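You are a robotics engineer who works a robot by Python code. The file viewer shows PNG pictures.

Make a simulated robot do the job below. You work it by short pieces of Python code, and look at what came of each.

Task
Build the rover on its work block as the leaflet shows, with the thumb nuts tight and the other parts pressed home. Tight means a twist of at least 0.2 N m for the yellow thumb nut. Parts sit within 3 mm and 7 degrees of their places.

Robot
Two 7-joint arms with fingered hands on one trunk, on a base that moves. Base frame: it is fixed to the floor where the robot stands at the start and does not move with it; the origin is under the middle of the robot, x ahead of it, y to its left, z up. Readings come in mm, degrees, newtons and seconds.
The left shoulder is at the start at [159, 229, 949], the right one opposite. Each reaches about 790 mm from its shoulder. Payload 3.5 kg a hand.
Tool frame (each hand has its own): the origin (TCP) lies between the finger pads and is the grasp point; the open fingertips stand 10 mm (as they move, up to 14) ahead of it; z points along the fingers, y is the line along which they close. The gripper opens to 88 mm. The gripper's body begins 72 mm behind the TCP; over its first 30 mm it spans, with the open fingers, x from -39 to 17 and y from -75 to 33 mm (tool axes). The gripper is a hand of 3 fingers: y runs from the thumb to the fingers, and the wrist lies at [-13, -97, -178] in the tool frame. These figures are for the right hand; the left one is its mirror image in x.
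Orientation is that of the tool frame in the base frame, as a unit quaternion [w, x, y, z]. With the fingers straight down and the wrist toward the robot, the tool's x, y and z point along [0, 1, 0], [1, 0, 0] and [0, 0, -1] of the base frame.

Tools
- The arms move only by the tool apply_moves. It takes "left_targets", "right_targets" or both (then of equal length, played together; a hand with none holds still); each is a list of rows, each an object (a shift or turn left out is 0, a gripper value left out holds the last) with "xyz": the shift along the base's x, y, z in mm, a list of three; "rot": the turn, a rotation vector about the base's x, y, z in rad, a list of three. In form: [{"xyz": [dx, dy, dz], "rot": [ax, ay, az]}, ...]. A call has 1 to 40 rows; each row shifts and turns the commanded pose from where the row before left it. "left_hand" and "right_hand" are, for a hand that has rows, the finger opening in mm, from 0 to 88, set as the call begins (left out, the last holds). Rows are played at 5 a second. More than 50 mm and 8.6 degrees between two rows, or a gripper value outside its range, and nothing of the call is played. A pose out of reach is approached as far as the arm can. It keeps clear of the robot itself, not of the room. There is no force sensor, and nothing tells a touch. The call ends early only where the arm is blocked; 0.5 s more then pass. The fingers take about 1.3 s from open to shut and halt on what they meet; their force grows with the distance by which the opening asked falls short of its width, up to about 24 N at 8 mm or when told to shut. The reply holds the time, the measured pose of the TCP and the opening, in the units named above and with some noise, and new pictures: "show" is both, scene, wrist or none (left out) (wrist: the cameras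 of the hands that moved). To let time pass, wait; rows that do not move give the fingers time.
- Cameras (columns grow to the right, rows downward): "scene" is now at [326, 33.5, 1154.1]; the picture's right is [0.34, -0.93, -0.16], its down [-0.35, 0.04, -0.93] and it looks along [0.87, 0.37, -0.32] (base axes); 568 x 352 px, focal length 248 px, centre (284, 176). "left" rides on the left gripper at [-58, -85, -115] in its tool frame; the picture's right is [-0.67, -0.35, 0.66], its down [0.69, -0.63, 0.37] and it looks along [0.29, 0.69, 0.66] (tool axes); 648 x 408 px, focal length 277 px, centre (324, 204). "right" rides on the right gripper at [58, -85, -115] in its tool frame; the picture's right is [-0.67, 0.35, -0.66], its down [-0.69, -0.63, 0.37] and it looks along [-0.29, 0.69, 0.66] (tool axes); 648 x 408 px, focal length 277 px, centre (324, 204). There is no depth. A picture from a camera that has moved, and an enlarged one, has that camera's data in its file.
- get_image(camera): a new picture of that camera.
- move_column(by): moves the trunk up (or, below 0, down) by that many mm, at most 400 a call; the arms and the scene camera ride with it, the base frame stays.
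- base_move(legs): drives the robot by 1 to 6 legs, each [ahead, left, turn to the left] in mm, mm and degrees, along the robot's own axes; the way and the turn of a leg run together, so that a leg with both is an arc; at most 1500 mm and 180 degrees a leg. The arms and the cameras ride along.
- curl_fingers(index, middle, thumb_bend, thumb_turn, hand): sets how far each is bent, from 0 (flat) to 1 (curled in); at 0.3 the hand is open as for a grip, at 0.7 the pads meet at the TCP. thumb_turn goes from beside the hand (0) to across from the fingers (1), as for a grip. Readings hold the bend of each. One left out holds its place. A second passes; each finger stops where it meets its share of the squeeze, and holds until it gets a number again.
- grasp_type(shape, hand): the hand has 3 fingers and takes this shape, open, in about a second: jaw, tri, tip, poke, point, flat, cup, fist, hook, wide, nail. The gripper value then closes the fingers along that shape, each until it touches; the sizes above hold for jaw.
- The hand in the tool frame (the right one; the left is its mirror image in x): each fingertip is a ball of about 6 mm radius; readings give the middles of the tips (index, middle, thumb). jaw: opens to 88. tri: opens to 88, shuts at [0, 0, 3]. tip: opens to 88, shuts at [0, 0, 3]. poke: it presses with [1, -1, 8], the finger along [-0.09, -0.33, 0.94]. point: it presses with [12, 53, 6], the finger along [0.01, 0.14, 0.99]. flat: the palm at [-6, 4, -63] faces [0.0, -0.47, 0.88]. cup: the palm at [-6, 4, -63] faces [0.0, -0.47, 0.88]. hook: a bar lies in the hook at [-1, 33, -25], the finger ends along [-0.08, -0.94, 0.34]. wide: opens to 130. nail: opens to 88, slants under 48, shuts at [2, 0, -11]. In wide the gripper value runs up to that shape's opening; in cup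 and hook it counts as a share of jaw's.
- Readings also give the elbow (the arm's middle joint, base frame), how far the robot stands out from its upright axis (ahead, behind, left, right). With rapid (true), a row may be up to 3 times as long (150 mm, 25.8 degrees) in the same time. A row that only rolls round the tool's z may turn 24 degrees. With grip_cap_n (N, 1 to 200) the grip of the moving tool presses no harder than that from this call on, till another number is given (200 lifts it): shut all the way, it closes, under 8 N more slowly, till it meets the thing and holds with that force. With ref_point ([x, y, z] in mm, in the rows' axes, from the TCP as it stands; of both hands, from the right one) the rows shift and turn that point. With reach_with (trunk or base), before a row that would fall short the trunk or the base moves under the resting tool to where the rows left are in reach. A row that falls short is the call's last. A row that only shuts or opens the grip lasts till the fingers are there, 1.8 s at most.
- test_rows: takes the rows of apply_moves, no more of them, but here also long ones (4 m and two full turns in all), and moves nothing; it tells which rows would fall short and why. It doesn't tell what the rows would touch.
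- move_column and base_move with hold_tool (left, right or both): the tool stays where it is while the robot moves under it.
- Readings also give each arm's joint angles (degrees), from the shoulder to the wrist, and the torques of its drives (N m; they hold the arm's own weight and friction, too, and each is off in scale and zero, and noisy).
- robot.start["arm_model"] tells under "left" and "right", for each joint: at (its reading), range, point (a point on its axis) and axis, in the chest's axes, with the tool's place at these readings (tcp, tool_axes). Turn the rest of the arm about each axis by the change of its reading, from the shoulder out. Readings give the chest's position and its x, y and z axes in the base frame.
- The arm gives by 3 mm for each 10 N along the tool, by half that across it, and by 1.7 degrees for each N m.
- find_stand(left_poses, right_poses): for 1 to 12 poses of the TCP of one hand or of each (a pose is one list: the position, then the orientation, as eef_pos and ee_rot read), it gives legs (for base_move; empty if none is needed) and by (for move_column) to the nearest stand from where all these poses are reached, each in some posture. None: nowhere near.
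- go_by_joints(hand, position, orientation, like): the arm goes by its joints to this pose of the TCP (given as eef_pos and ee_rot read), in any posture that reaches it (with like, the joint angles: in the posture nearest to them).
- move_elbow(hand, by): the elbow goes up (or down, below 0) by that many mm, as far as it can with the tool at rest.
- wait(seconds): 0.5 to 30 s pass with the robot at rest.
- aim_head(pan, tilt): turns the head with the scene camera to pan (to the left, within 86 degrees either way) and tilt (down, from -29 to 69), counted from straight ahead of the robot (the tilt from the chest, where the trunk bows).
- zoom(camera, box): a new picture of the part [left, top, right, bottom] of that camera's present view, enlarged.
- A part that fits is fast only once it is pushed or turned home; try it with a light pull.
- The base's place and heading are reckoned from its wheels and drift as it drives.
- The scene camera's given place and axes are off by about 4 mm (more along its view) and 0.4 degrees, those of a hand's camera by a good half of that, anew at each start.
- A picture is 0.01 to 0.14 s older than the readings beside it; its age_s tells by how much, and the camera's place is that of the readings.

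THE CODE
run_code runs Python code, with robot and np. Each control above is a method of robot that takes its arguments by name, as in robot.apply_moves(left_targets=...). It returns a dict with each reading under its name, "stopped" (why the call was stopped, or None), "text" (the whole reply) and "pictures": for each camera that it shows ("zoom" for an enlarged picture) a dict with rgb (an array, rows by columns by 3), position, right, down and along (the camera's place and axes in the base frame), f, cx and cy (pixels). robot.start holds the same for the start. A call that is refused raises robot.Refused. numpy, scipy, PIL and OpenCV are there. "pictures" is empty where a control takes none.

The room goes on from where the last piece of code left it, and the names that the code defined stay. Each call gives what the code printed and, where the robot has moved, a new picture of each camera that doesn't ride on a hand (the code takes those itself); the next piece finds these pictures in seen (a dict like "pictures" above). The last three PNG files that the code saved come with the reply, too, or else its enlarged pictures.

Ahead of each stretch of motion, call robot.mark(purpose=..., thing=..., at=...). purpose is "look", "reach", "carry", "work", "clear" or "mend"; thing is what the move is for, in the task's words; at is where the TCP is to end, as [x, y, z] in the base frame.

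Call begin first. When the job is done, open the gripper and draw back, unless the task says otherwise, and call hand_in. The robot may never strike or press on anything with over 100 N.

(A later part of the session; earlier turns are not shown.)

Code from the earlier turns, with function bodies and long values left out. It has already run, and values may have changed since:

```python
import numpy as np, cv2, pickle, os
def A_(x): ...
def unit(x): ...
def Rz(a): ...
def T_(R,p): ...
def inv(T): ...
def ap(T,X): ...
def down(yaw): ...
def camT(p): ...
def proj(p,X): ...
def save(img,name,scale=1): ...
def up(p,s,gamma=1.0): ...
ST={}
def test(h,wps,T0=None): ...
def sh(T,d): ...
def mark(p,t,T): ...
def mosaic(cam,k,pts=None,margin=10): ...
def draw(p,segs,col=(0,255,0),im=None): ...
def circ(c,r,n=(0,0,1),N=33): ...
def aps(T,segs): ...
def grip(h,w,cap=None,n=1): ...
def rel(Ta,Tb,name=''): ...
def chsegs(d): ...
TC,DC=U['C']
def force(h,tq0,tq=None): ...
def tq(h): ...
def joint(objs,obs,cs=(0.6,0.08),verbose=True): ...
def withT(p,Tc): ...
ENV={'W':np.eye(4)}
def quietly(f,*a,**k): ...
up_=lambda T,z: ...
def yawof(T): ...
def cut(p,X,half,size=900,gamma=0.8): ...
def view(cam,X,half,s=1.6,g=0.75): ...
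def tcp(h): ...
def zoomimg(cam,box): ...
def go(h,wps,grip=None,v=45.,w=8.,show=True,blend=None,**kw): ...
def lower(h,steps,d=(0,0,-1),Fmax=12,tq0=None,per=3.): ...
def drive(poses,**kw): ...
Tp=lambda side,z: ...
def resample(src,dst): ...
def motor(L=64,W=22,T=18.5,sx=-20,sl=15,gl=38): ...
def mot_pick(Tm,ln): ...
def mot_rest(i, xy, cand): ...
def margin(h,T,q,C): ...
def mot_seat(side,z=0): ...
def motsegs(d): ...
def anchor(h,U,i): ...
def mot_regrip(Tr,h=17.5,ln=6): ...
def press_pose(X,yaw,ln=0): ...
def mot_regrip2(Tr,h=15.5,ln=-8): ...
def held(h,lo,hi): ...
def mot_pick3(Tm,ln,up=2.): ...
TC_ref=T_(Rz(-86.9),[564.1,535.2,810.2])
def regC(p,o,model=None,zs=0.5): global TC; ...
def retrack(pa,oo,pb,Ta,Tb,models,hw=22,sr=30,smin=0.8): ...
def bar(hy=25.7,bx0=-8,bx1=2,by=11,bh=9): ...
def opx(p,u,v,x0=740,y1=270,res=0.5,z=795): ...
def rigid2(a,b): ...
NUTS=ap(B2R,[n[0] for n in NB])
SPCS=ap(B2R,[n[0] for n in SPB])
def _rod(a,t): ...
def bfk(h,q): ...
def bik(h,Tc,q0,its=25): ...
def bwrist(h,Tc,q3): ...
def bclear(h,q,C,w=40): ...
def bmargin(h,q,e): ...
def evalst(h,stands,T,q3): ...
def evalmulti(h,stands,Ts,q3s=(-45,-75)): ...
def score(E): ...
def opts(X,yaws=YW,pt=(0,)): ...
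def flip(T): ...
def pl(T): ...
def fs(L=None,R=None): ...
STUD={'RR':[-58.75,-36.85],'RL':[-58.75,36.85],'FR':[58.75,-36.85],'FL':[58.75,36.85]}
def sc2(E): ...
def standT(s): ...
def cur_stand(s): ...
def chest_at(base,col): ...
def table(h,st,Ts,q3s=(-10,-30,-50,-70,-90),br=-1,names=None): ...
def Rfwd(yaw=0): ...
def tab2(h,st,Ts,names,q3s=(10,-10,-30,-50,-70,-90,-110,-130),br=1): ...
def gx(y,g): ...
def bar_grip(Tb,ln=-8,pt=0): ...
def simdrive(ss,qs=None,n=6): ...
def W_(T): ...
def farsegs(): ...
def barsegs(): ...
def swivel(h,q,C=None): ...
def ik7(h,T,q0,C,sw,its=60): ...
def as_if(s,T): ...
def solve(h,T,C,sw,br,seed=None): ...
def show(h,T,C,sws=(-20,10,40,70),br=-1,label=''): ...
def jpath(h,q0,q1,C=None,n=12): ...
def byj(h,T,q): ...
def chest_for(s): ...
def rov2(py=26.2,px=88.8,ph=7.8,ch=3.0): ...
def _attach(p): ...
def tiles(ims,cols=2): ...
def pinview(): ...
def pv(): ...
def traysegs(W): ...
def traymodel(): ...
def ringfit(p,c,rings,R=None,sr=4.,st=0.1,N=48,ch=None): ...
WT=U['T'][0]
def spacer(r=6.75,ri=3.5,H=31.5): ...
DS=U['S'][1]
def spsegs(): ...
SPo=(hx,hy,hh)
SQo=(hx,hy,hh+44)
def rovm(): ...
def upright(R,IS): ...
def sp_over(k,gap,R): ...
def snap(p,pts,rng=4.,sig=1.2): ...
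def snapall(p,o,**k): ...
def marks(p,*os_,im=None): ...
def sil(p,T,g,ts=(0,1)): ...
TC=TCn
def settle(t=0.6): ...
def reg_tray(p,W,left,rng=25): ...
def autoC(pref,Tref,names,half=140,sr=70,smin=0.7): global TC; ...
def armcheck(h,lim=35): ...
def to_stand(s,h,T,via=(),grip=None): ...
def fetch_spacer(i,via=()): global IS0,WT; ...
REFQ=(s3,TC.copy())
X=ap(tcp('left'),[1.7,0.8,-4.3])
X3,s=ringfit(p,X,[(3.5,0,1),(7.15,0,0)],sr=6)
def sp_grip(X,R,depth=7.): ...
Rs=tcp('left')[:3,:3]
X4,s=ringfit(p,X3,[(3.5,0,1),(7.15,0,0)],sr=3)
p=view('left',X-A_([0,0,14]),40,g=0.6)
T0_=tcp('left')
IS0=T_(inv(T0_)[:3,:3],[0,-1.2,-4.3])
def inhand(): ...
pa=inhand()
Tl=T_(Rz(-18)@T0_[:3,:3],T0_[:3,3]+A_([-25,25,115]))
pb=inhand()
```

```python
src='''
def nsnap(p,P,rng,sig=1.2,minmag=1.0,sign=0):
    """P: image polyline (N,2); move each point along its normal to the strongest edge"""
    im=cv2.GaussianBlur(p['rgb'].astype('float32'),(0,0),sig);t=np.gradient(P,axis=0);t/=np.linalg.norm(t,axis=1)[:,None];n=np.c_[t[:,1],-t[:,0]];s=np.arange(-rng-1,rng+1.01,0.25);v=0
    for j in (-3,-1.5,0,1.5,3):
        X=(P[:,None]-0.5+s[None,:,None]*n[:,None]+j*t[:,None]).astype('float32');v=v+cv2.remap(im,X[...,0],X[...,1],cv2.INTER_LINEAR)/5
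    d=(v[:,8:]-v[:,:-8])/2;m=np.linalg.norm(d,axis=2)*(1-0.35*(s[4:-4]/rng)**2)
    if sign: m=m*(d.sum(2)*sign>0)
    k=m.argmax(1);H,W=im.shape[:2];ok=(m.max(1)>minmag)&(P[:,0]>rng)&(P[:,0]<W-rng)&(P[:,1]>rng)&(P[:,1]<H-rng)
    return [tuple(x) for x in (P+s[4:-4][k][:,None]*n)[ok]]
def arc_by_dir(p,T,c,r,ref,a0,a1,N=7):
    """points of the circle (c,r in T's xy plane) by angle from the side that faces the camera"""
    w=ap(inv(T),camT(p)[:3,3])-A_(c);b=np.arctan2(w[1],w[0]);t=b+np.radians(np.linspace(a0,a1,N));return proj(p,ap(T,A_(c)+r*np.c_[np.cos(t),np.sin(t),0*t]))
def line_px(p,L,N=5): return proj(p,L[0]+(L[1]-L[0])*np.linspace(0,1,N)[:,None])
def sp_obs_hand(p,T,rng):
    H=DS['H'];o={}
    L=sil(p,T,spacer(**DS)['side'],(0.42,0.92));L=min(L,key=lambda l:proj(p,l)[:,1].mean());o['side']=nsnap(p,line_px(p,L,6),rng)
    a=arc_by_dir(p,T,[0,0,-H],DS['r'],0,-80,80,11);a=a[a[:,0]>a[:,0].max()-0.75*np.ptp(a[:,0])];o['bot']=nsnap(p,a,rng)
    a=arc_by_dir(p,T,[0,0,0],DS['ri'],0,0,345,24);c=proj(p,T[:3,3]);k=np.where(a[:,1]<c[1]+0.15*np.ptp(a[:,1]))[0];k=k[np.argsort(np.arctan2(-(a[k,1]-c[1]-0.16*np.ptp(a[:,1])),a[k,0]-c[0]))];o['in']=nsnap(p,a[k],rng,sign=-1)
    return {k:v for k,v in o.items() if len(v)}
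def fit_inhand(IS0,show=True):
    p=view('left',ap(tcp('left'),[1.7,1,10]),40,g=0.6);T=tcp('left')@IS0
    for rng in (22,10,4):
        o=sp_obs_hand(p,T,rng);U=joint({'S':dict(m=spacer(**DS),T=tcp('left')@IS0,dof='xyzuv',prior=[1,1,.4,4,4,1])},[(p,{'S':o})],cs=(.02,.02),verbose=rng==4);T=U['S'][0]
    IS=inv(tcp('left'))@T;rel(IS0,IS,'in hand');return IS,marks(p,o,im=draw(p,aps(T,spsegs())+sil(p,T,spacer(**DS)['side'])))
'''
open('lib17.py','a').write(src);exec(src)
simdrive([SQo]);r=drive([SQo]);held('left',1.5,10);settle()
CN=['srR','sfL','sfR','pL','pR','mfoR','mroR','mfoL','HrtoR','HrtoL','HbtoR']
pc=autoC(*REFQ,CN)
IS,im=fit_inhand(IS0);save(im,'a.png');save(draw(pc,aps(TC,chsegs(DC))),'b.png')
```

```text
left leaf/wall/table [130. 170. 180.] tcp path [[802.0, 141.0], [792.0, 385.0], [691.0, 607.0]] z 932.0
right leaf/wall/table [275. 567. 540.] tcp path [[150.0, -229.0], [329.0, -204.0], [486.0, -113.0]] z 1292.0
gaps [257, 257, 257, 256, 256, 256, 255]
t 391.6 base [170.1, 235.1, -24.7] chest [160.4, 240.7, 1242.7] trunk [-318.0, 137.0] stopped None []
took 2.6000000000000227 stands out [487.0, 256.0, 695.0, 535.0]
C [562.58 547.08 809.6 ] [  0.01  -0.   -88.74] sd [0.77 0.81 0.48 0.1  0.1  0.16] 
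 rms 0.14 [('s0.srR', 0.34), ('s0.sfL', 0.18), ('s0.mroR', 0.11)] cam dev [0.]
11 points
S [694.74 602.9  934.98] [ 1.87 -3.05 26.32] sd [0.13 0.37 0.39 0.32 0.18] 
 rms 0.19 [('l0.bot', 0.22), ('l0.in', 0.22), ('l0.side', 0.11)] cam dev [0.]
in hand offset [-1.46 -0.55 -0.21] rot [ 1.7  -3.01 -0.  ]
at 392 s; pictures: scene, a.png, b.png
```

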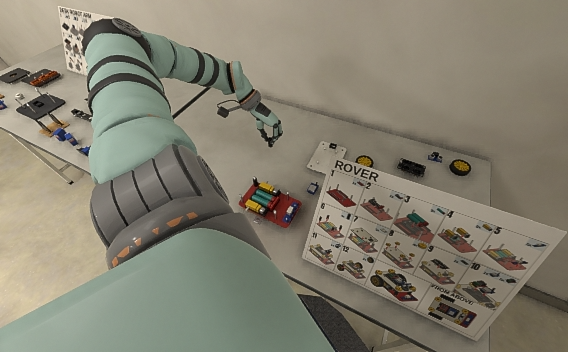

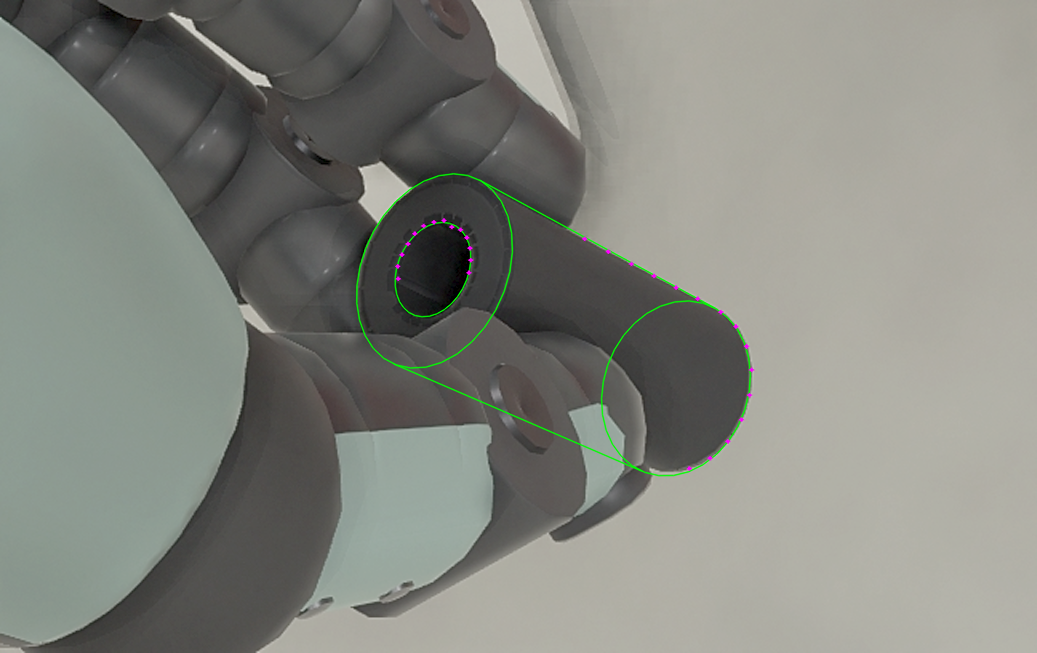

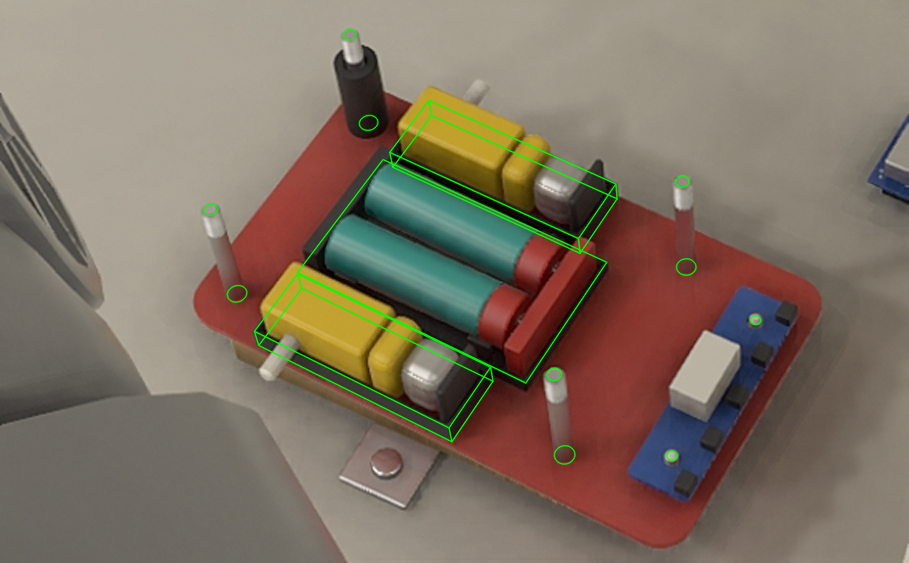

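```python
src='''
def pair_snap(p,Ls,rng,N=8):
    """shift two parallel outlines together across, to the best edges; then snap each"""
    im=cv2.GaussianBlur(p['rgb'].astype('float32'),(0,0),1.3);Ps=[line_px(p,L,24) for L in Ls];t=unit(Ps[0][-1]-Ps[0][0]);n=A_([t[1],-t[0]]);s=np.arange(-rng,rng+.01,0.5);sc=0
    for P in Ps:
        f=lambda o:cv2.remap(im,*np.moveaxis((P[None]-0.5+(s[:,None,None]+o)*n).astype('float32'),2,0),cv2.INTER_LINEAR)
        sc=sc+np.sqrt(np.linalg.norm(f(1.5)-f(-1.5),axis=2)).mean(1)
    d=s[np.argmax(sc)]*n;return sum([nsnap(p,line_px(p,L,N)+d,2.5) for L in Ls],[])
def align(k,IS):
    global TC
    key='y'+k[0].lower()+k[1];Xh=ap(TC,STUD[k]+[52]);h1=view('left',Xh,50,g=0.6);s1=view('scene',Xh,50,g=0.6);M=rovm();TS_=tcp('left')@IS;TCn=TC;pp=[h1,s1];H=DS['H']
    for rng in (1,0.3):
        oh={'S':sp_obs_hand(h1,tcp('left')@IS,4),'C':{key:pair_snap(pp[0],sil(pp[0],TCn,M[key],(0.25,0.93)),26*rng)}}
        sd=pair_snap(pp[1],sil(pp[1],TS_,spacer(**DS)['side'],(0.78,0.99)),16*rng,3)
        os_={'S':{'side':sd},'C':{key:pair_snap(pp[1],sil(pp[1],TCn,M[key],(0.25,0.93)),14*rng)}}
        if rng<1: os_['S']['bot']=nsnap(pp[1],arc_by_dir(pp[1],TS_,[0,0,-H],DS['r'],0,-70,70,8),6)
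        U=joint({'S':dict(m=spacer(**DS),T=tcp('left')@IS,dof='xyzuv',prior=[.5,.5,.4,1.5,1.5,1]),'C':dict(m=M,T=TC,dof='xyz',prior=[3,3,1,1,1,.3])},[(h1,oh),(s1,os_)],cs=(1.0,.15),verbose=rng<1)
        TS_,TCn=U['S'][0],U['C'][0];pp=[withT(h1,U['cams'][0]),withT(s1,U['cams'][1])]
    D=inv(TCn@T_(np.eye(3),STUD[k]+[46.2]))@TS_;e=ap(D,[0,0,-H]);print('bottom vs tip',e,'axis',np.degrees(D[:2,2]))
    ims=[marks(p,o['S'],o['C'],im=draw(p,aps(TS_,spsegs())+sil(p,TCn,M[key])+[circ(ap(TCn,STUD[k]+[46.2]),2)]+sil(p,TS_,spacer(**DS)['side']))) for p,o in zip(pp,(oh,os_))]
    save(tiles([ims[0][100:560,150:950],ims[1][60:520,50:850]],1),'a.png');return e
def hover_spacer(k,yaw=-100):
    Rq=upright(down(yaw),IS);Th=sp_over(k,12,Rq);mark('carry','spacer',sp_over(k,-38,Rq));W=[up_(Th,18),(Th,9)]
    t=quietly(test,'left',W)
    if 'every row' not in t['text']: raise RuntimeError(t['text'][:300])
    go('left',W,v=30,blend=0);held('left',1.5,10);armcheck('left');settle();return align(k,IS)
def drop_spacer(k,e):
    T0=sh(tcp('left'),-TC[:3,:3]@A_([e[0],e[1],0]));go('left',[(up_(T0,-3),3),(up_(T0,-(e[2]-2.5)),4)],show=False);tq0=tq('left')
    lower('left',[9],Fmax=3,tq0=tq0,per=2.5)
    if force('left',tq0)[2]<-2.5: raise RuntimeError('spacer stands on the stud')
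    mark('work','spacer',up_(tcp('left'),-31));lower('left',[31],Fmax=3.5,tq0=tq0,per=6)
    mark('clear','spacer',up_(tcp('left'),60));grip('left',22)
'''
open('lib17.py','a').write(src);exec(src)
e=hover_spacer('FL')
```

```text
left at [601.7 488.5 895. ] e [-1.1 -0.2 -0.4] [-0.1  0.1 -0.4] w 3.3 q [ 14.  97. -52. 104. -50.  51.  66.] elb [ 456.  698. 1263.] t 394.0
 sw 35 clear [ 61. 371. 142.]
S [600.69 489.13 899.01] [ 0.12 -0.21  4.83] sd [0.44 0.46 0.39 0.48 0.25] 
C [560.72 544.29 809.59] [  0.01  -0.   -88.74] sd [0.52 0.49 1.  ] 
 rms 0.32 [('s1.side', 0.54), ('s1.yfL', 0.43), ('s1.bot', 0.28)] cam dev [0.84 0.31]
bottom vs tip [-2.8   2.02 11.89] axis [ 0.13 -0.2 ]
at 394 s; pictures: scene, a.png
```

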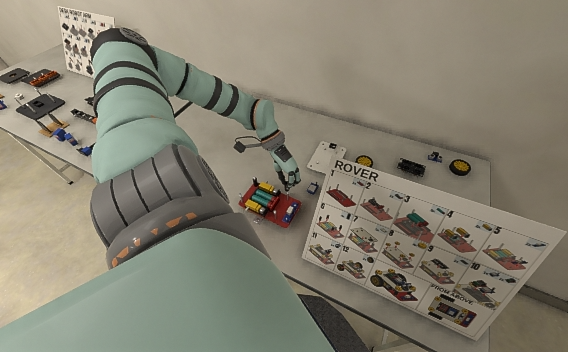

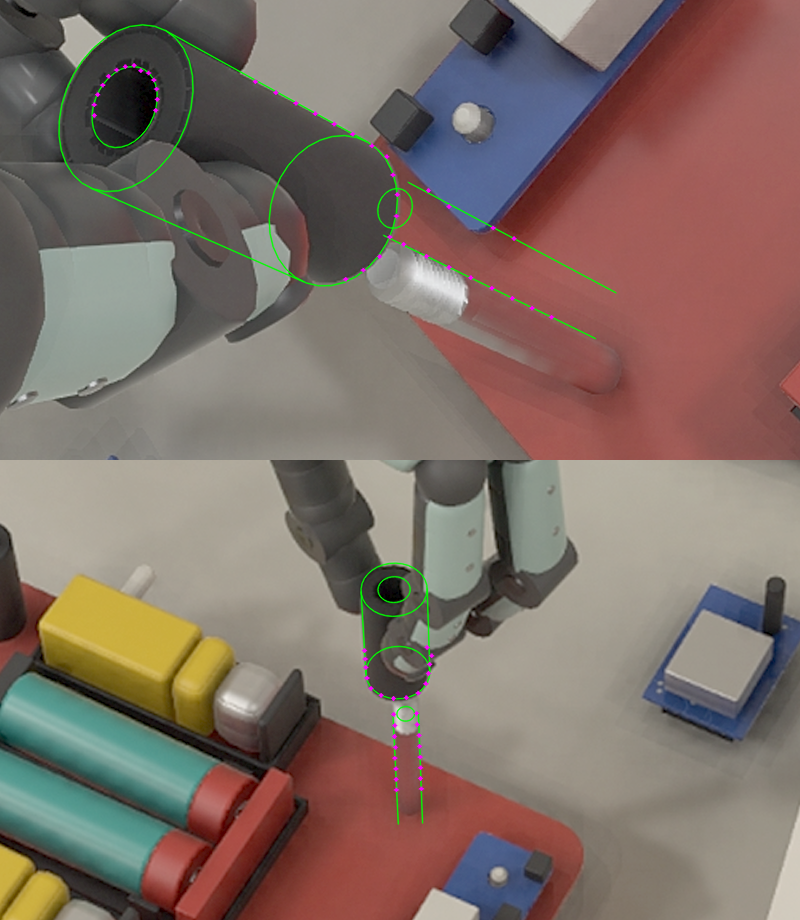

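```python
src='''
def band_find(p,T,g,rng):
    """image shift (across) that puts the threaded tip's outlines on the brightest band"""
    im=cv2.GaussianBlur(p['rgb'].min(2).astype('float32'),(0,0),1.3);a,b=[line_px(p,L,10) for L in sil(p,T,g,(0.81,0.95))];t=unit(a[-1]-a[0]);n=A_([t[1],-t[0]]);s=np.arange(-rng,rng+.01,0.5)
    f=lambda w:cv2.remap(im,*np.moveaxis(((a+(b-a)*w)[None]-0.5+s[:,None,None]*n).astype('float32'),2,0),cv2.INTER_LINEAR).mean(1)
    sc=np.mean([f(w) for w in np.linspace(0.1,0.9,7)],0)-(f(-0.15)+f(1.15))/2;return s[np.argmax(sc)]*n
def stud_obs(p,T,g,rng):
    d=band_find(p,T,g,rng);return sum([nsnap(p,line_px(p,L,6)+d,max(3,rng/5)) for L in sil(p,T,g,(0.80,0.94))],[])
def align(k,IS,tip=None):
    key='y'+k[0].lower()+k[1];Xh=ap(TC,STUD[k]+[52]);h1=view('left',Xh,50,g=0.6);s1=view('scene',Xh,50,g=0.6);M=rovm();M[key]=M[key][:3]+(3.0,);TS_=tcp('left')@IS;TCn=TC;pp=[h1,s1];H=DS['H']
    for rng in (1,0.3):
        oh={'S':sp_obs_hand(h1,tcp('left')@IS,4),'C':{key:stud_obs(pp[0],TCn,M[key],32*rng)}}
        if tip: oh['C']['s'+key[1:]]=tip
        L=min(sil(pp[1],TS_,spacer(**DS)['side'],(0.35,0.99)),key=lambda l:proj(pp[1],l)[:,0].mean())
        os_={'S':{'side':nsnap(pp[1],line_px(pp[1],L,6),max(12*rng,4))},'C':{key:pair_snap(pp[1],sil(pp[1],TCn,M[key],(0.25,0.93)),14*rng)}}
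        if rng<1: os_['S']['bot']=nsnap(pp[1],arc_by_dir(pp[1],TS_,[0,0,-H],DS['r'],0,-75,75,9),5)
        U=joint({'S':dict(m=spacer(**DS),T=tcp('left')@IS,dof='xyzuv',prior=[.5,.5,.4,1.5,1.5,1]),'C':dict(m=M,T=TC,dof='xyz',prior=[3,3,1,1,1,.3])},[(h1,oh),(s1,os_)],cs=(1.0,.15),verbose=rng<1)
        TS_,TCn=U['S'][0],U['C'][0];pp=[withT(h1,U['cams'][0]),withT(s1,U['cams'][1])]
    D=inv(TCn@T_(np.eye(3),STUD[k]+[46.2]))@TS_;e=ap(D,[0,0,-H]);print('bottom vs tip',e,'axis',np.degrees(D[:2,2]))
    ims=[marks(p,o['S'],o['C'],im=draw(p,aps(TS_,spsegs())+sil(p,TCn,M[key])+[circ(ap(TCn,STUD[k]+[46.2]),2)]+sil(p,TS_,spacer(**DS)['side']))) for p,o in zip(pp,(oh,os_))]
    save(tiles([ims[0][100:560,150:950],ims[1][60:520,50:850]],1),'a.png');return e
'''
open('lib17.py','a').write(src);exec(src)
e=align('FL',IS)
```

```text
S [600.63 489.07 899.02] [ 0.15 -0.21  4.83] sd [0.45 0.46 0.39 0.43 0.25] 
C [565.77 547.24 809.59] [  0.01  -0.   -88.74] sd [0.51 0.49 1.  ] 
 rms 0.86 [('s1.bot', 2.19), ('s1.yfL', 0.52), ('l0.bot', 0.23)] cam dev [0.87 0.23]
bottom vs tip [ 0.09 -3.16 11.9 ] axis [ 0.17 -0.2 ]
at 394 s; pictures: a.png
```

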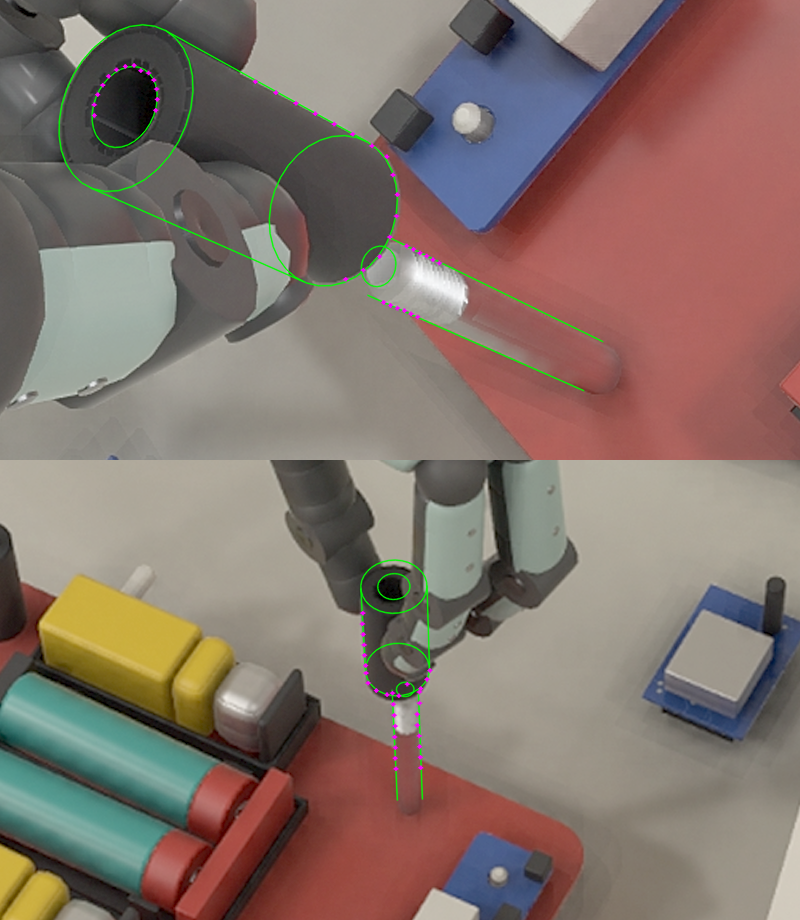

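```python
TC=sh(TC,[3.0,0.2,0])
T0_=sh(tcp('left'),-TC[:3,:3]@A_([e[0],e[1],0]));go('left',[(up_(T0_,-1),4),(up_(T0_,-5),3)],show=False);settle();e=align('FL',IS)
```

```text
S [603.86 489.28 894.  ] [ 0.18 -0.17  4.83] sd [0.44 0.46 0.39 0.45 0.25] 
C [564.75 546.37 809.59] [  0.01  -0.   -88.74] sd [0.51 0.48 1.  ] 
 rms 0.29 [('s1.yfL', 0.58), ('s1.bot', 0.3), ('l0.bot', 0.26)] cam dev [0.96 0.39]
bottom vs tip [-0.91  1.09  6.89] axis [ 0.19 -0.15]
at 395 s; pictures: scene, a.png
```

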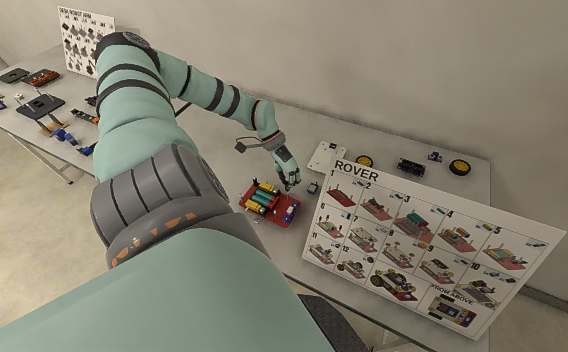

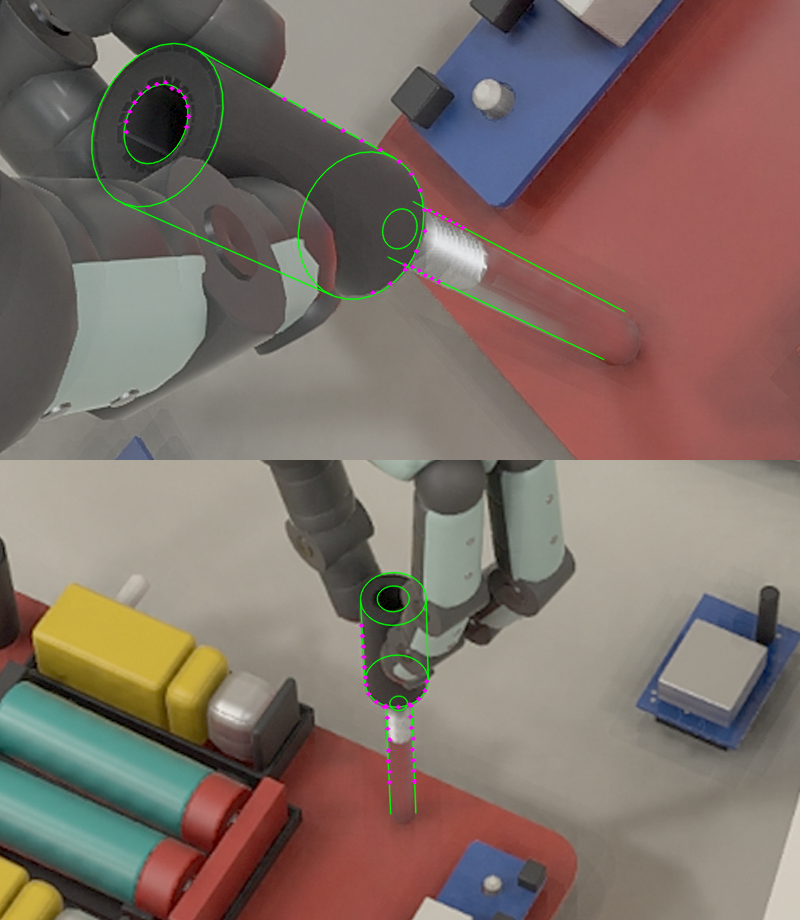

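```python
def drop_spacer(k,e,g=0.7):
    T0=sh(tcp('left'),-g*TC[:3,:3]@A_([e[0],e[1],0]));go('left',[(up_(T0,-2),3),(up_(T0,-(e[2]-2.5)),4)],show=False);tq0=tq('left')
    lower('left',[9],Fmax=3,tq0=tq0,per=2.5)
    if force('left',tq0)[2]<-2.5: raise RuntimeError('spacer stands on the stud')
    p=view('left',ap(TC,STUD[k]+[45]),50,g=0.6);save(p,'b.png')
    mark('work','spacer',up_(tcp('left'),-31));lower('left',[31],Fmax=3.5,tq0=tq0,per=6)
    if force('left',tq0)[2]<-3.5: raise RuntimeError('spacer jams')
    mark('clear','spacer',up_(tcp('left'),60));grip('left',22)
drop_spacer('FL',e);settle(0.4)
save(view('left',ap(TC,STUD['FL']+[20]),50,g=0.6),'a.png')
```

```text
cmd 9.0 lag -0.6 F [ 0.1 -0.1  0.1] w 3.3
 cmd 31.0 lag 0.3 F [-0.2 -0.3  0.2] w 3.3
width 22.7 tips [[-5.4, 17.4, 2.5], [8.3, 16.3, 2.8], [0.3, -17.7, 1.8]] pos [602.7, 488.4, 847.0] None
at 400 s; pictures: scene, b.png, a.png
```

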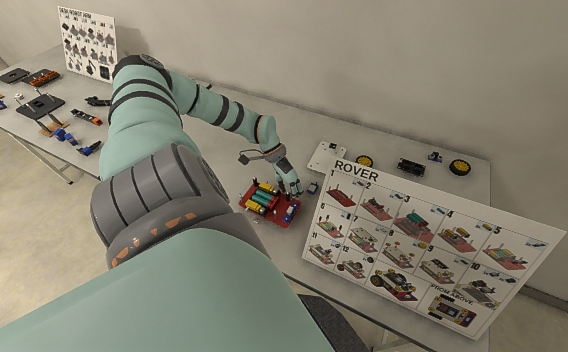

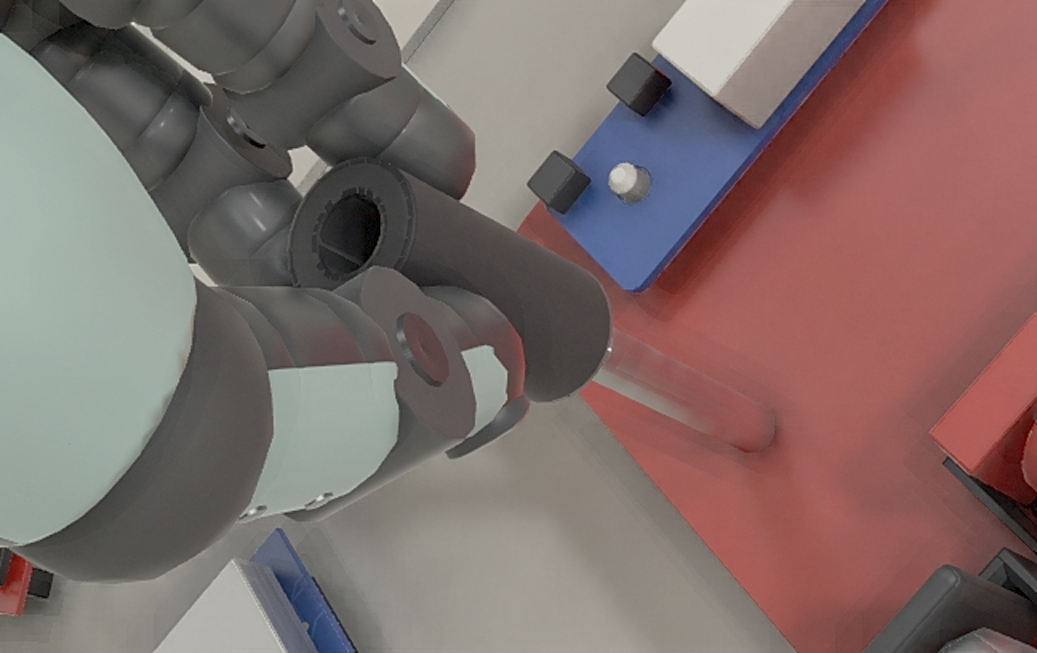

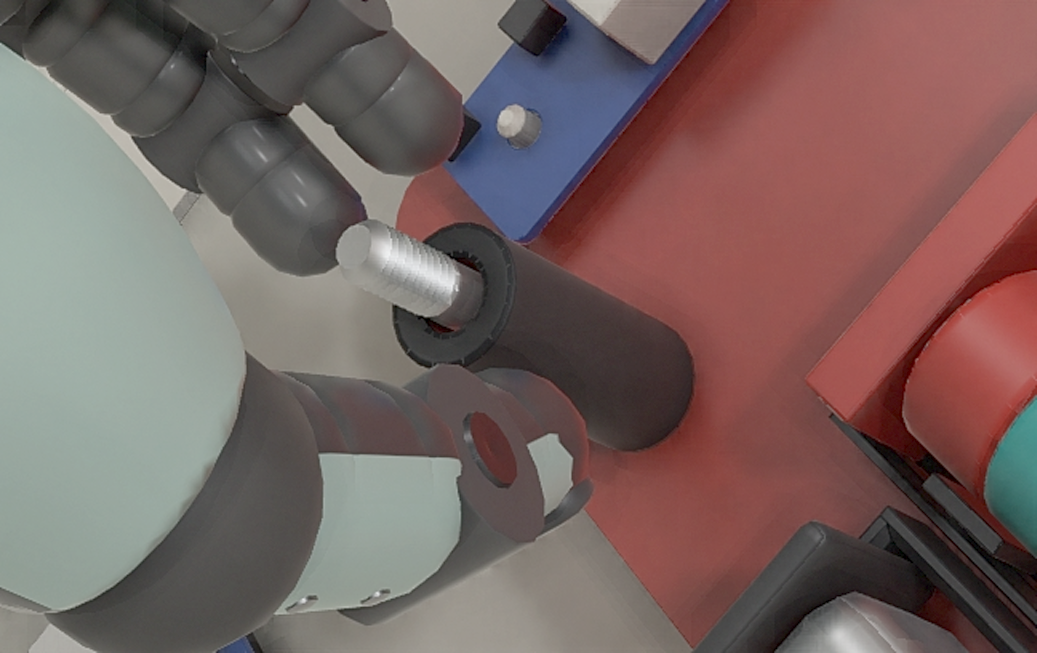

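```python
def sp_grip(X,R,depth=7.): return T_(R,A_(X)-A_([0,0,depth])-R@A_([0.9,0.0,2.7]))
def fetch_spacer(i,via=()):
    global WT,IS0
    Rs=down(-105+yawof(WT));X=ap(WT,SPCS[i]);mark('reach','spacer',X)
    to_stand(SPo,'left',T_(Rs,X+A_([-15,25,100])),via,grip=28);settle()
    p=up(mosaic('left',2,[ap(WT,x) for x in list(SPCS)+list(NUTS)],margin=40),1,0.7);WT=reg_tray(p,WT,range(4));ENV['W']=T_(Rz(yawof(WT)),np.r_[WT[:2,3],0])
    X,s=ringfit(p,ap(WT,SPCS[i]),[(3.5,0,1),(7.15,0,0)],sr=4);print('spacer',X.round(1),(X-ap(WT,SPCS[i])).round(1),round(s,1))
    Tg=sp_grip(X,Rs);go('left',[up_(Tg,48),(up_(Tg,20),14)],v=30,blend=0);armcheck('left',50);settle()
    p=view('left',X-A_([0,0,8]),45,g=0.6);X2,s=ringfit(p,X,[(3.5,0,1),(7.15,0,0)],sr=4);print('again',(X2-X).round(1),round(s,1))
    if s<6.5: save(draw(p,aps(T_(np.eye(3),X2),spsegs())),'a.png');raise RuntimeError('spacer unclear')
    Tg=sp_grip(X2,Rs);go('left',[(up_(Tg,14),9),(Tg,7)],show=False);settle()
    p=view('left',X2-A_([0,0,14]),40,g=0.6);X3,s=ringfit(p,X2,[(3.5,0,1),(7.15,0,0)],sr=3);t=ap(inv(tcp('left')),X3);print('at grip',(X3-X2).round(1),round(s,1),'in tool',t)
    if abs(t[0]-0.9)>0.8 or abs(t[1])>1.5: go('left',[sp_grip(X3,Rs)],v=3,show=False)
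    grip('left',0,7);settle(0.8);held('left',1.5,10);IS0=T_(inv(tcp('left'))[:3,:3],[0,-1.2,-4.3])
    p=view('left',X2-A_([0,0,14]),40,g=0.6);save(draw(p,aps(T_(np.eye(3),X3),spsegs())),'a.png')
T0_=tcp('left');fetch_spacer(2,via=[(up_(T0_,20),14),up_(T0_,50)])
```

```text
left at [734.2 579.4 918.2] e [-0.6  0.4 -0.8] [-0.   0.1  0.1] w 28.4 q [ 16.  97. -51.  82. -39.  44.  85.] elb [ 460.  695. 1259.] t 402.0
left leaf/wall/table [122. 164. 169.] tcp path [[730.0, 582.0], [819.0, 350.0], [817.0, 102.0]] z 920.0
right leaf/wall/table [267. 543. 542.] tcp path [[481.0, -114.0], [331.0, -204.0], [159.0, -233.0]] z 1293.0
gaps [242, 242, 241, 241, 240, 240, 239]
t 404.5 base [173.9, 233.8, -68.4] chest [171.4, 247.3, 1242.2] trunk [-318.0, 137.0] stopped None []
took 2.5 stands out [487.0, 263.0, 669.0, 535.0]
tray shift [1.1 0.7 0. ] score 0.9 spread 2.3
spacer [835.1  72.3 818.5] [-0.3 -0.8  0. ] 8.2
left at [834.2  72.5 834.2] e [0.2 0.1 0.8] [-0.  -0.  -0.2] w 28.4 q [ 22.  80. -54.  64. -46.  47.  81.] elb [ 702.  332. 1179.] t 406.5
 sw 27 clear [ 84. 173.  84.]
again [-1.1  0.5  0. ] 11.3
at grip [ 1.4 -0.   0. ] 11.3 in tool [ 2.28 -0.34 -4.3 ]
width 6.2 tips [[-4.9, 8.4, 4.8], [8.7, 9.0, 2.8], [0.1, -11.2, 2.4]] pos [833.1, 71.6, 814.4] None
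at 410 s; pictures: scene, a.png
```

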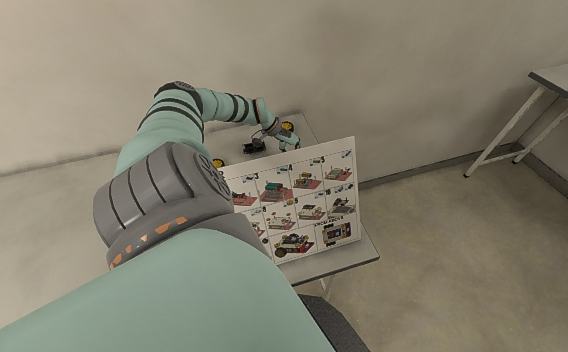

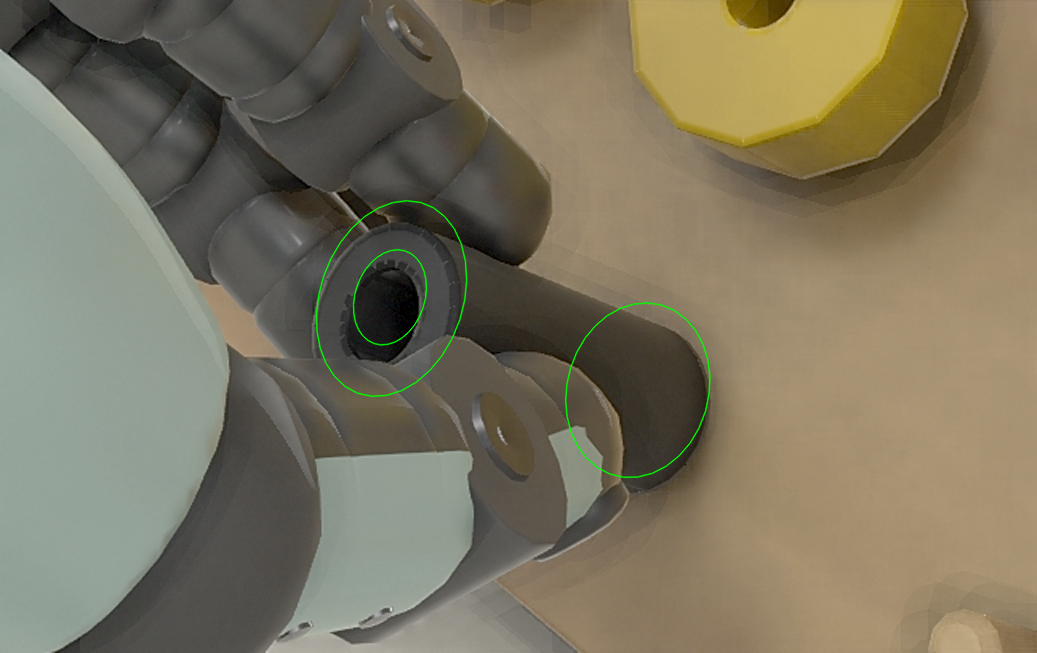

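```python
def carry_spacer(k):
    global IS
    mark('carry','spacer',W_(ap(TC_ref,STUD[k]+[75])))
    T0=tcp('left');Tl=T_(Rz(-18)@T0[:3,:3],T0[:3,3]+A_([-35,35,115]))
    go('left',[(up_(T0,14),9),(up_(T0,50),25),Tl],v=35);held('left',1.5,10);armcheck('left',60)
    quietly(simdrive,[SQo]);drive([SQo]);held('left',1.5,10);settle()
    autoC(*REFQ,CN);IS,im=fit_inhand(IS0);save(im,'b.png')
    return hover_spacer(k)
IS0=T_(IS0[:3,:3],[1.5,-1.2,-4.3]);e=carry_spacer('RR')
```

```text
left at [799.3 107.5 930.1] e [-0.6 -1.3  2.6] [-0.4 -0.3  0. ] w 6.3 q [ 18.  97. -51.  82. -44.  58.  68.] elb [ 701.  367. 1265.] t 411.5
 sw 34 clear [132. 182. 181.]
t 414.1 base [175.3, 238.8, -23.2] chest [162.8, 241.9, 1242.6] trunk [-318.0, 137.0] stopped None []
took 2.6000000000000227 stands out [487.0, 258.0, 673.0, 536.0]
C [561.98 547.79 809.6 ] [  0.01  -0.01 -88.62] sd [0.77 0.81 0.48 0.1  0.1  0.16] 
 rms 0.17 [('s0.srR', 0.29), ('s0.sfL', 0.24), ('s0.mfoL', 0.19)] cam dev [0.]
11 points
S [707.89 586.83 934.61] [ 1.45 -0.6  26.99] sd [0.14 0.35 0.36 0.3  0.18] 
 rms 0.17 [('l0.side', 0.2), ('l0.bot', 0.2), ('l0.in', 0.1)] cam dev [0.]
in hand offset [ 1.32 -1.12 -0.04] rot [ 1.22 -0.51  0.  ]
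left at [520.6 605.6 894.9] e [-1.4  1.   0.2] [-0.1 -0.1 -0.1] w 6.9 q [ -4. 112. -59. 106. -18.  50.  23.] elb [ 420.  703. 1329.] t 417.1
 sw 65 clear [171. 454. 144.]
S [523.67 605.56 898.99] [0.75 0.08 4.83] sd [0.44 0.46 0.39 0.44 0.25] 
C [564.47 548.69 809.59] [  0.01  -0.01 -88.62] sd [0.53 0.49 1.  ] 
 rms 0.52 [('s1.bot', 0.89), ('s1.side', 0.81), ('s1.yrR', 0.57)] cam dev [0.8 0.2]
bottom vs tip [ 0.51 -2.63 11.9 ] axis [0.76 0.13]
at 417 s; pictures: scene, b.png, a.png
```

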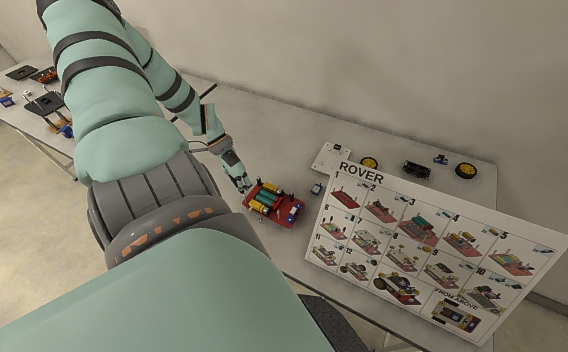

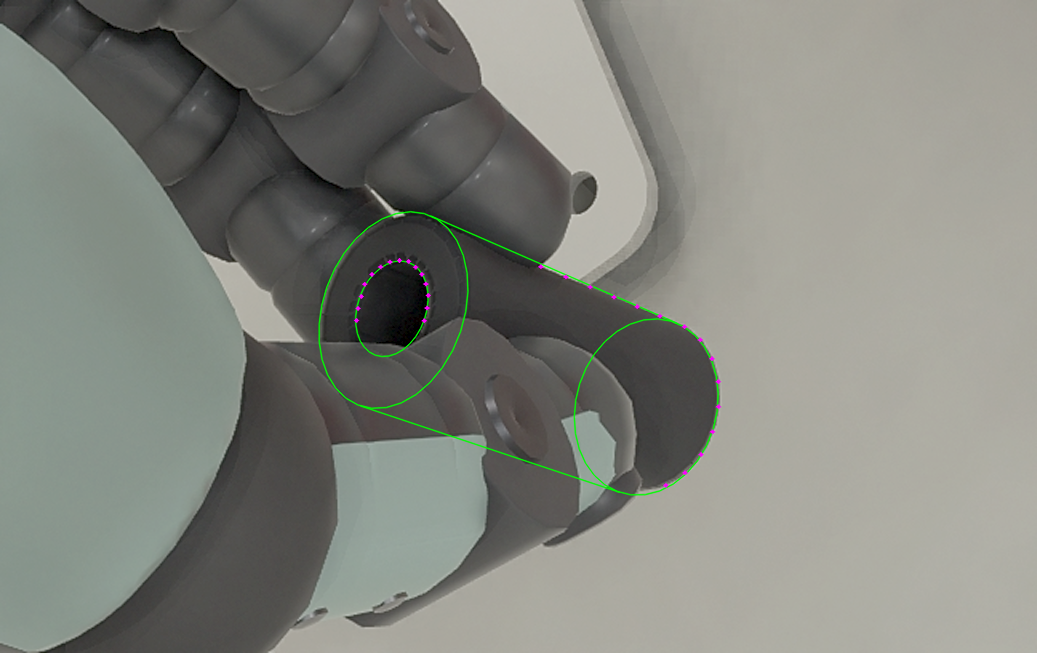

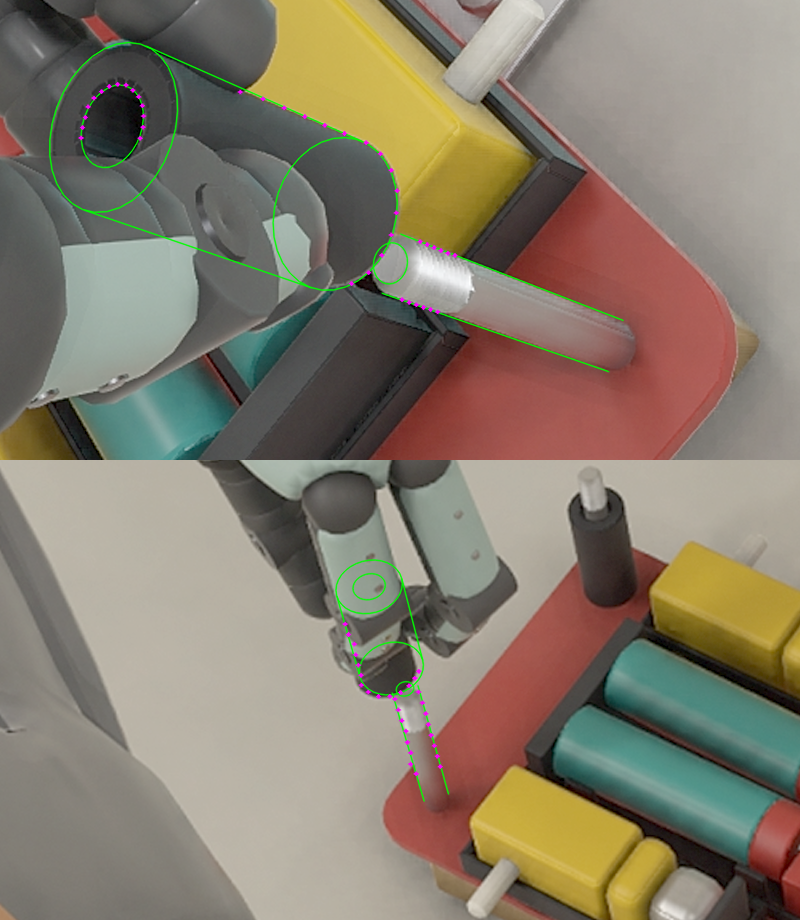

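```python
def trim(k,e,g=0.78):
    global TC
    d=-TC[:3,:3]@A_([e[0],e[1],0]);TC=sh(TC,g*d)
    T0=sh(tcp('left'),g*d);go('left',[(up_(T0,-1),4),(up_(T0,-5),3)],show=False);settle();return align(k,IS)
e=trim('RR',e)
```

```text
S [525.77 606.02 893.97] [0.81 0.02 4.83] sd [0.44 0.46 0.39 0.45 0.26] 
C [564.28 548.59 809.59] [  0.01  -0.01 -88.62] sd [0.53 0.48 1.  ] 
 rms 0.55 [('s1.side', 0.98), ('s1.bot', 0.91), ('s1.yrR', 0.41)] cam dev [0.99 0.22]
bottom vs tip [-0.02 -0.3   6.88] axis [0.82 0.08]
at 418 s; pictures: scene, a.png
```

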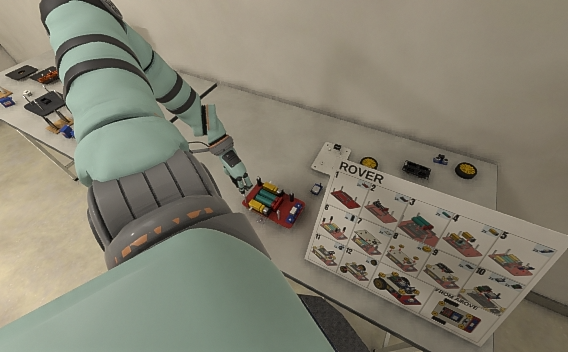

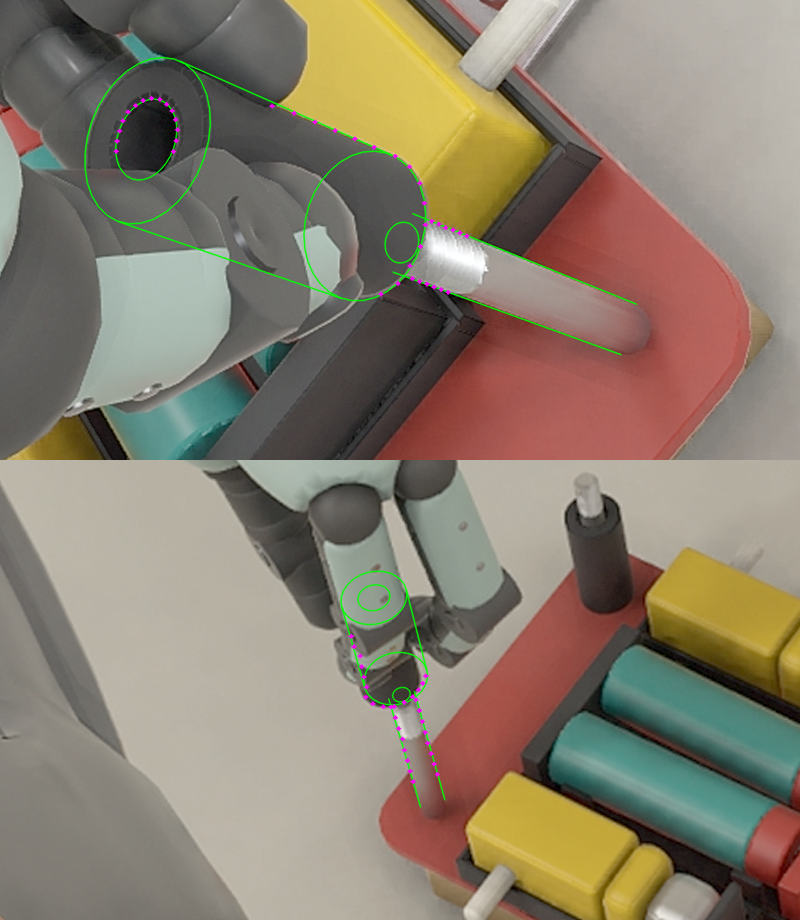

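```python
s1=cut(view('scene',ap(TC,STUD['RR']+[50]),50,g=0.7),ap(TC,STUD['RR']+[42]),28,1000,0.8);save(s1,'a.png')
```

```text
at 418 s; pictures: a.png
```

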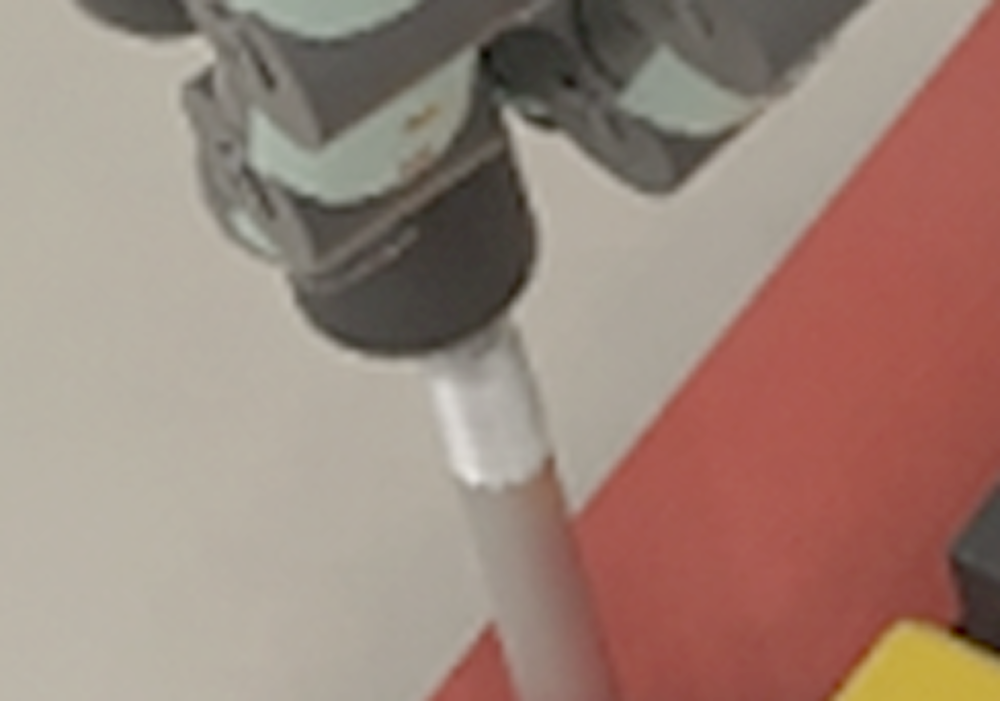

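```python
def align2(k,s1,oS,oY):
    key='y'+k[0].lower()+k[1];h1=view('left',ap(TC,STUD[k]+[52]),50,g=0.6);M=rovm();M[key]=M[key][:3]+(2.95,)
    oh={'S':sp_obs_hand(h1,tcp('left')@IS,4),'C':{key:stud_obs(h1,TC,M[key],22)}};os_={'S':snapall(s1,oS,rng=6,sig=2.5),'C':snapall(s1,{key:oY},rng=6,sig=2.5)}
    U=joint({'S':dict(m=spacer(**DS),T=tcp('left')@IS,dof='xyzuv',prior=[.5,.5,.4,1.5,1.5,1]),'C':dict(m=M,T=TC,dof='xyz',prior=[3,3,1,1,1,.3])},[(h1,oh),(s1,os_)],cs=(1.5,.15))
    TS_,TCn=U['S'][0],U['C'][0];pp=[withT(h1,U['cams'][0]),withT(s1,U['cams'][1])];D=inv(TCn@T_(np.eye(3),STUD[k]+[46.2]))@TS_;e=ap(D,[0,0,-DS['H']]);print('bottom vs tip',e,'axis',np.degrees(D[:2,2]))
    ims=[marks(p,o['S'],o['C'],im=draw(p,aps(TS_,spsegs())+sil(p,TCn,M[key])+[circ(ap(TCn,STUD[k]+[46.2]),2)]+sil(p,TS_,spacer(**DS)['side']))) for p,o in zip(pp,(oh,os_))]
    save(tiles([ims[0][100:560,150:950],ims[1][100:660,100:900]],1),'c.png');return e
e=align2('RR',s1,{'bot':[(300,305),(325,335),(385,356),(505,310),(535,250)],'side':[(511,140),(525,190)]},[(457,480),(480,560),(490,600),(535,400),(556,480),(585,580),(605,650)])
assert np.linalg.norm(e[:2])<2.6
drop_spacer('RR',e,g=0.9);settle(0.4);save(view('left',ap(TC,STUD['RR']+[20]),50,g=0.6),'a.png')
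```

```text
S [525.69 606.23 894.02] [ 0.37 -0.22  4.83] sd [0.47 0.48 0.39 0.48 0.27] 
C [565.05 546.97 809.58] [  0.01  -0.01 -88.62] sd [0.54 0.49 1.  ] 
 rms 0.27 [('s1.yrR', 0.41), ('s1.bot', 0.37), ('l0.side', 0.35)] cam dev [0.27 1.36]
bottom vs tip [-1.65 -0.96  6.94] axis [ 0.39 -0.19]
 cmd 9.0 lag 2.2 F [-0.   0.1 -0.3] w 6.9
 cmd 31.0 lag 0.5 F [-0.4  0.1  0.1] w 5.3
width 22.2 tips [[-5.8, 16.8, 3.1], [8.5, 17.2, 2.7], [0.2, -18.1, 2.2]] pos [521.7, 605.2, 846.8] None
at 423 s; pictures: scene, c.png, b.png, a.png
```

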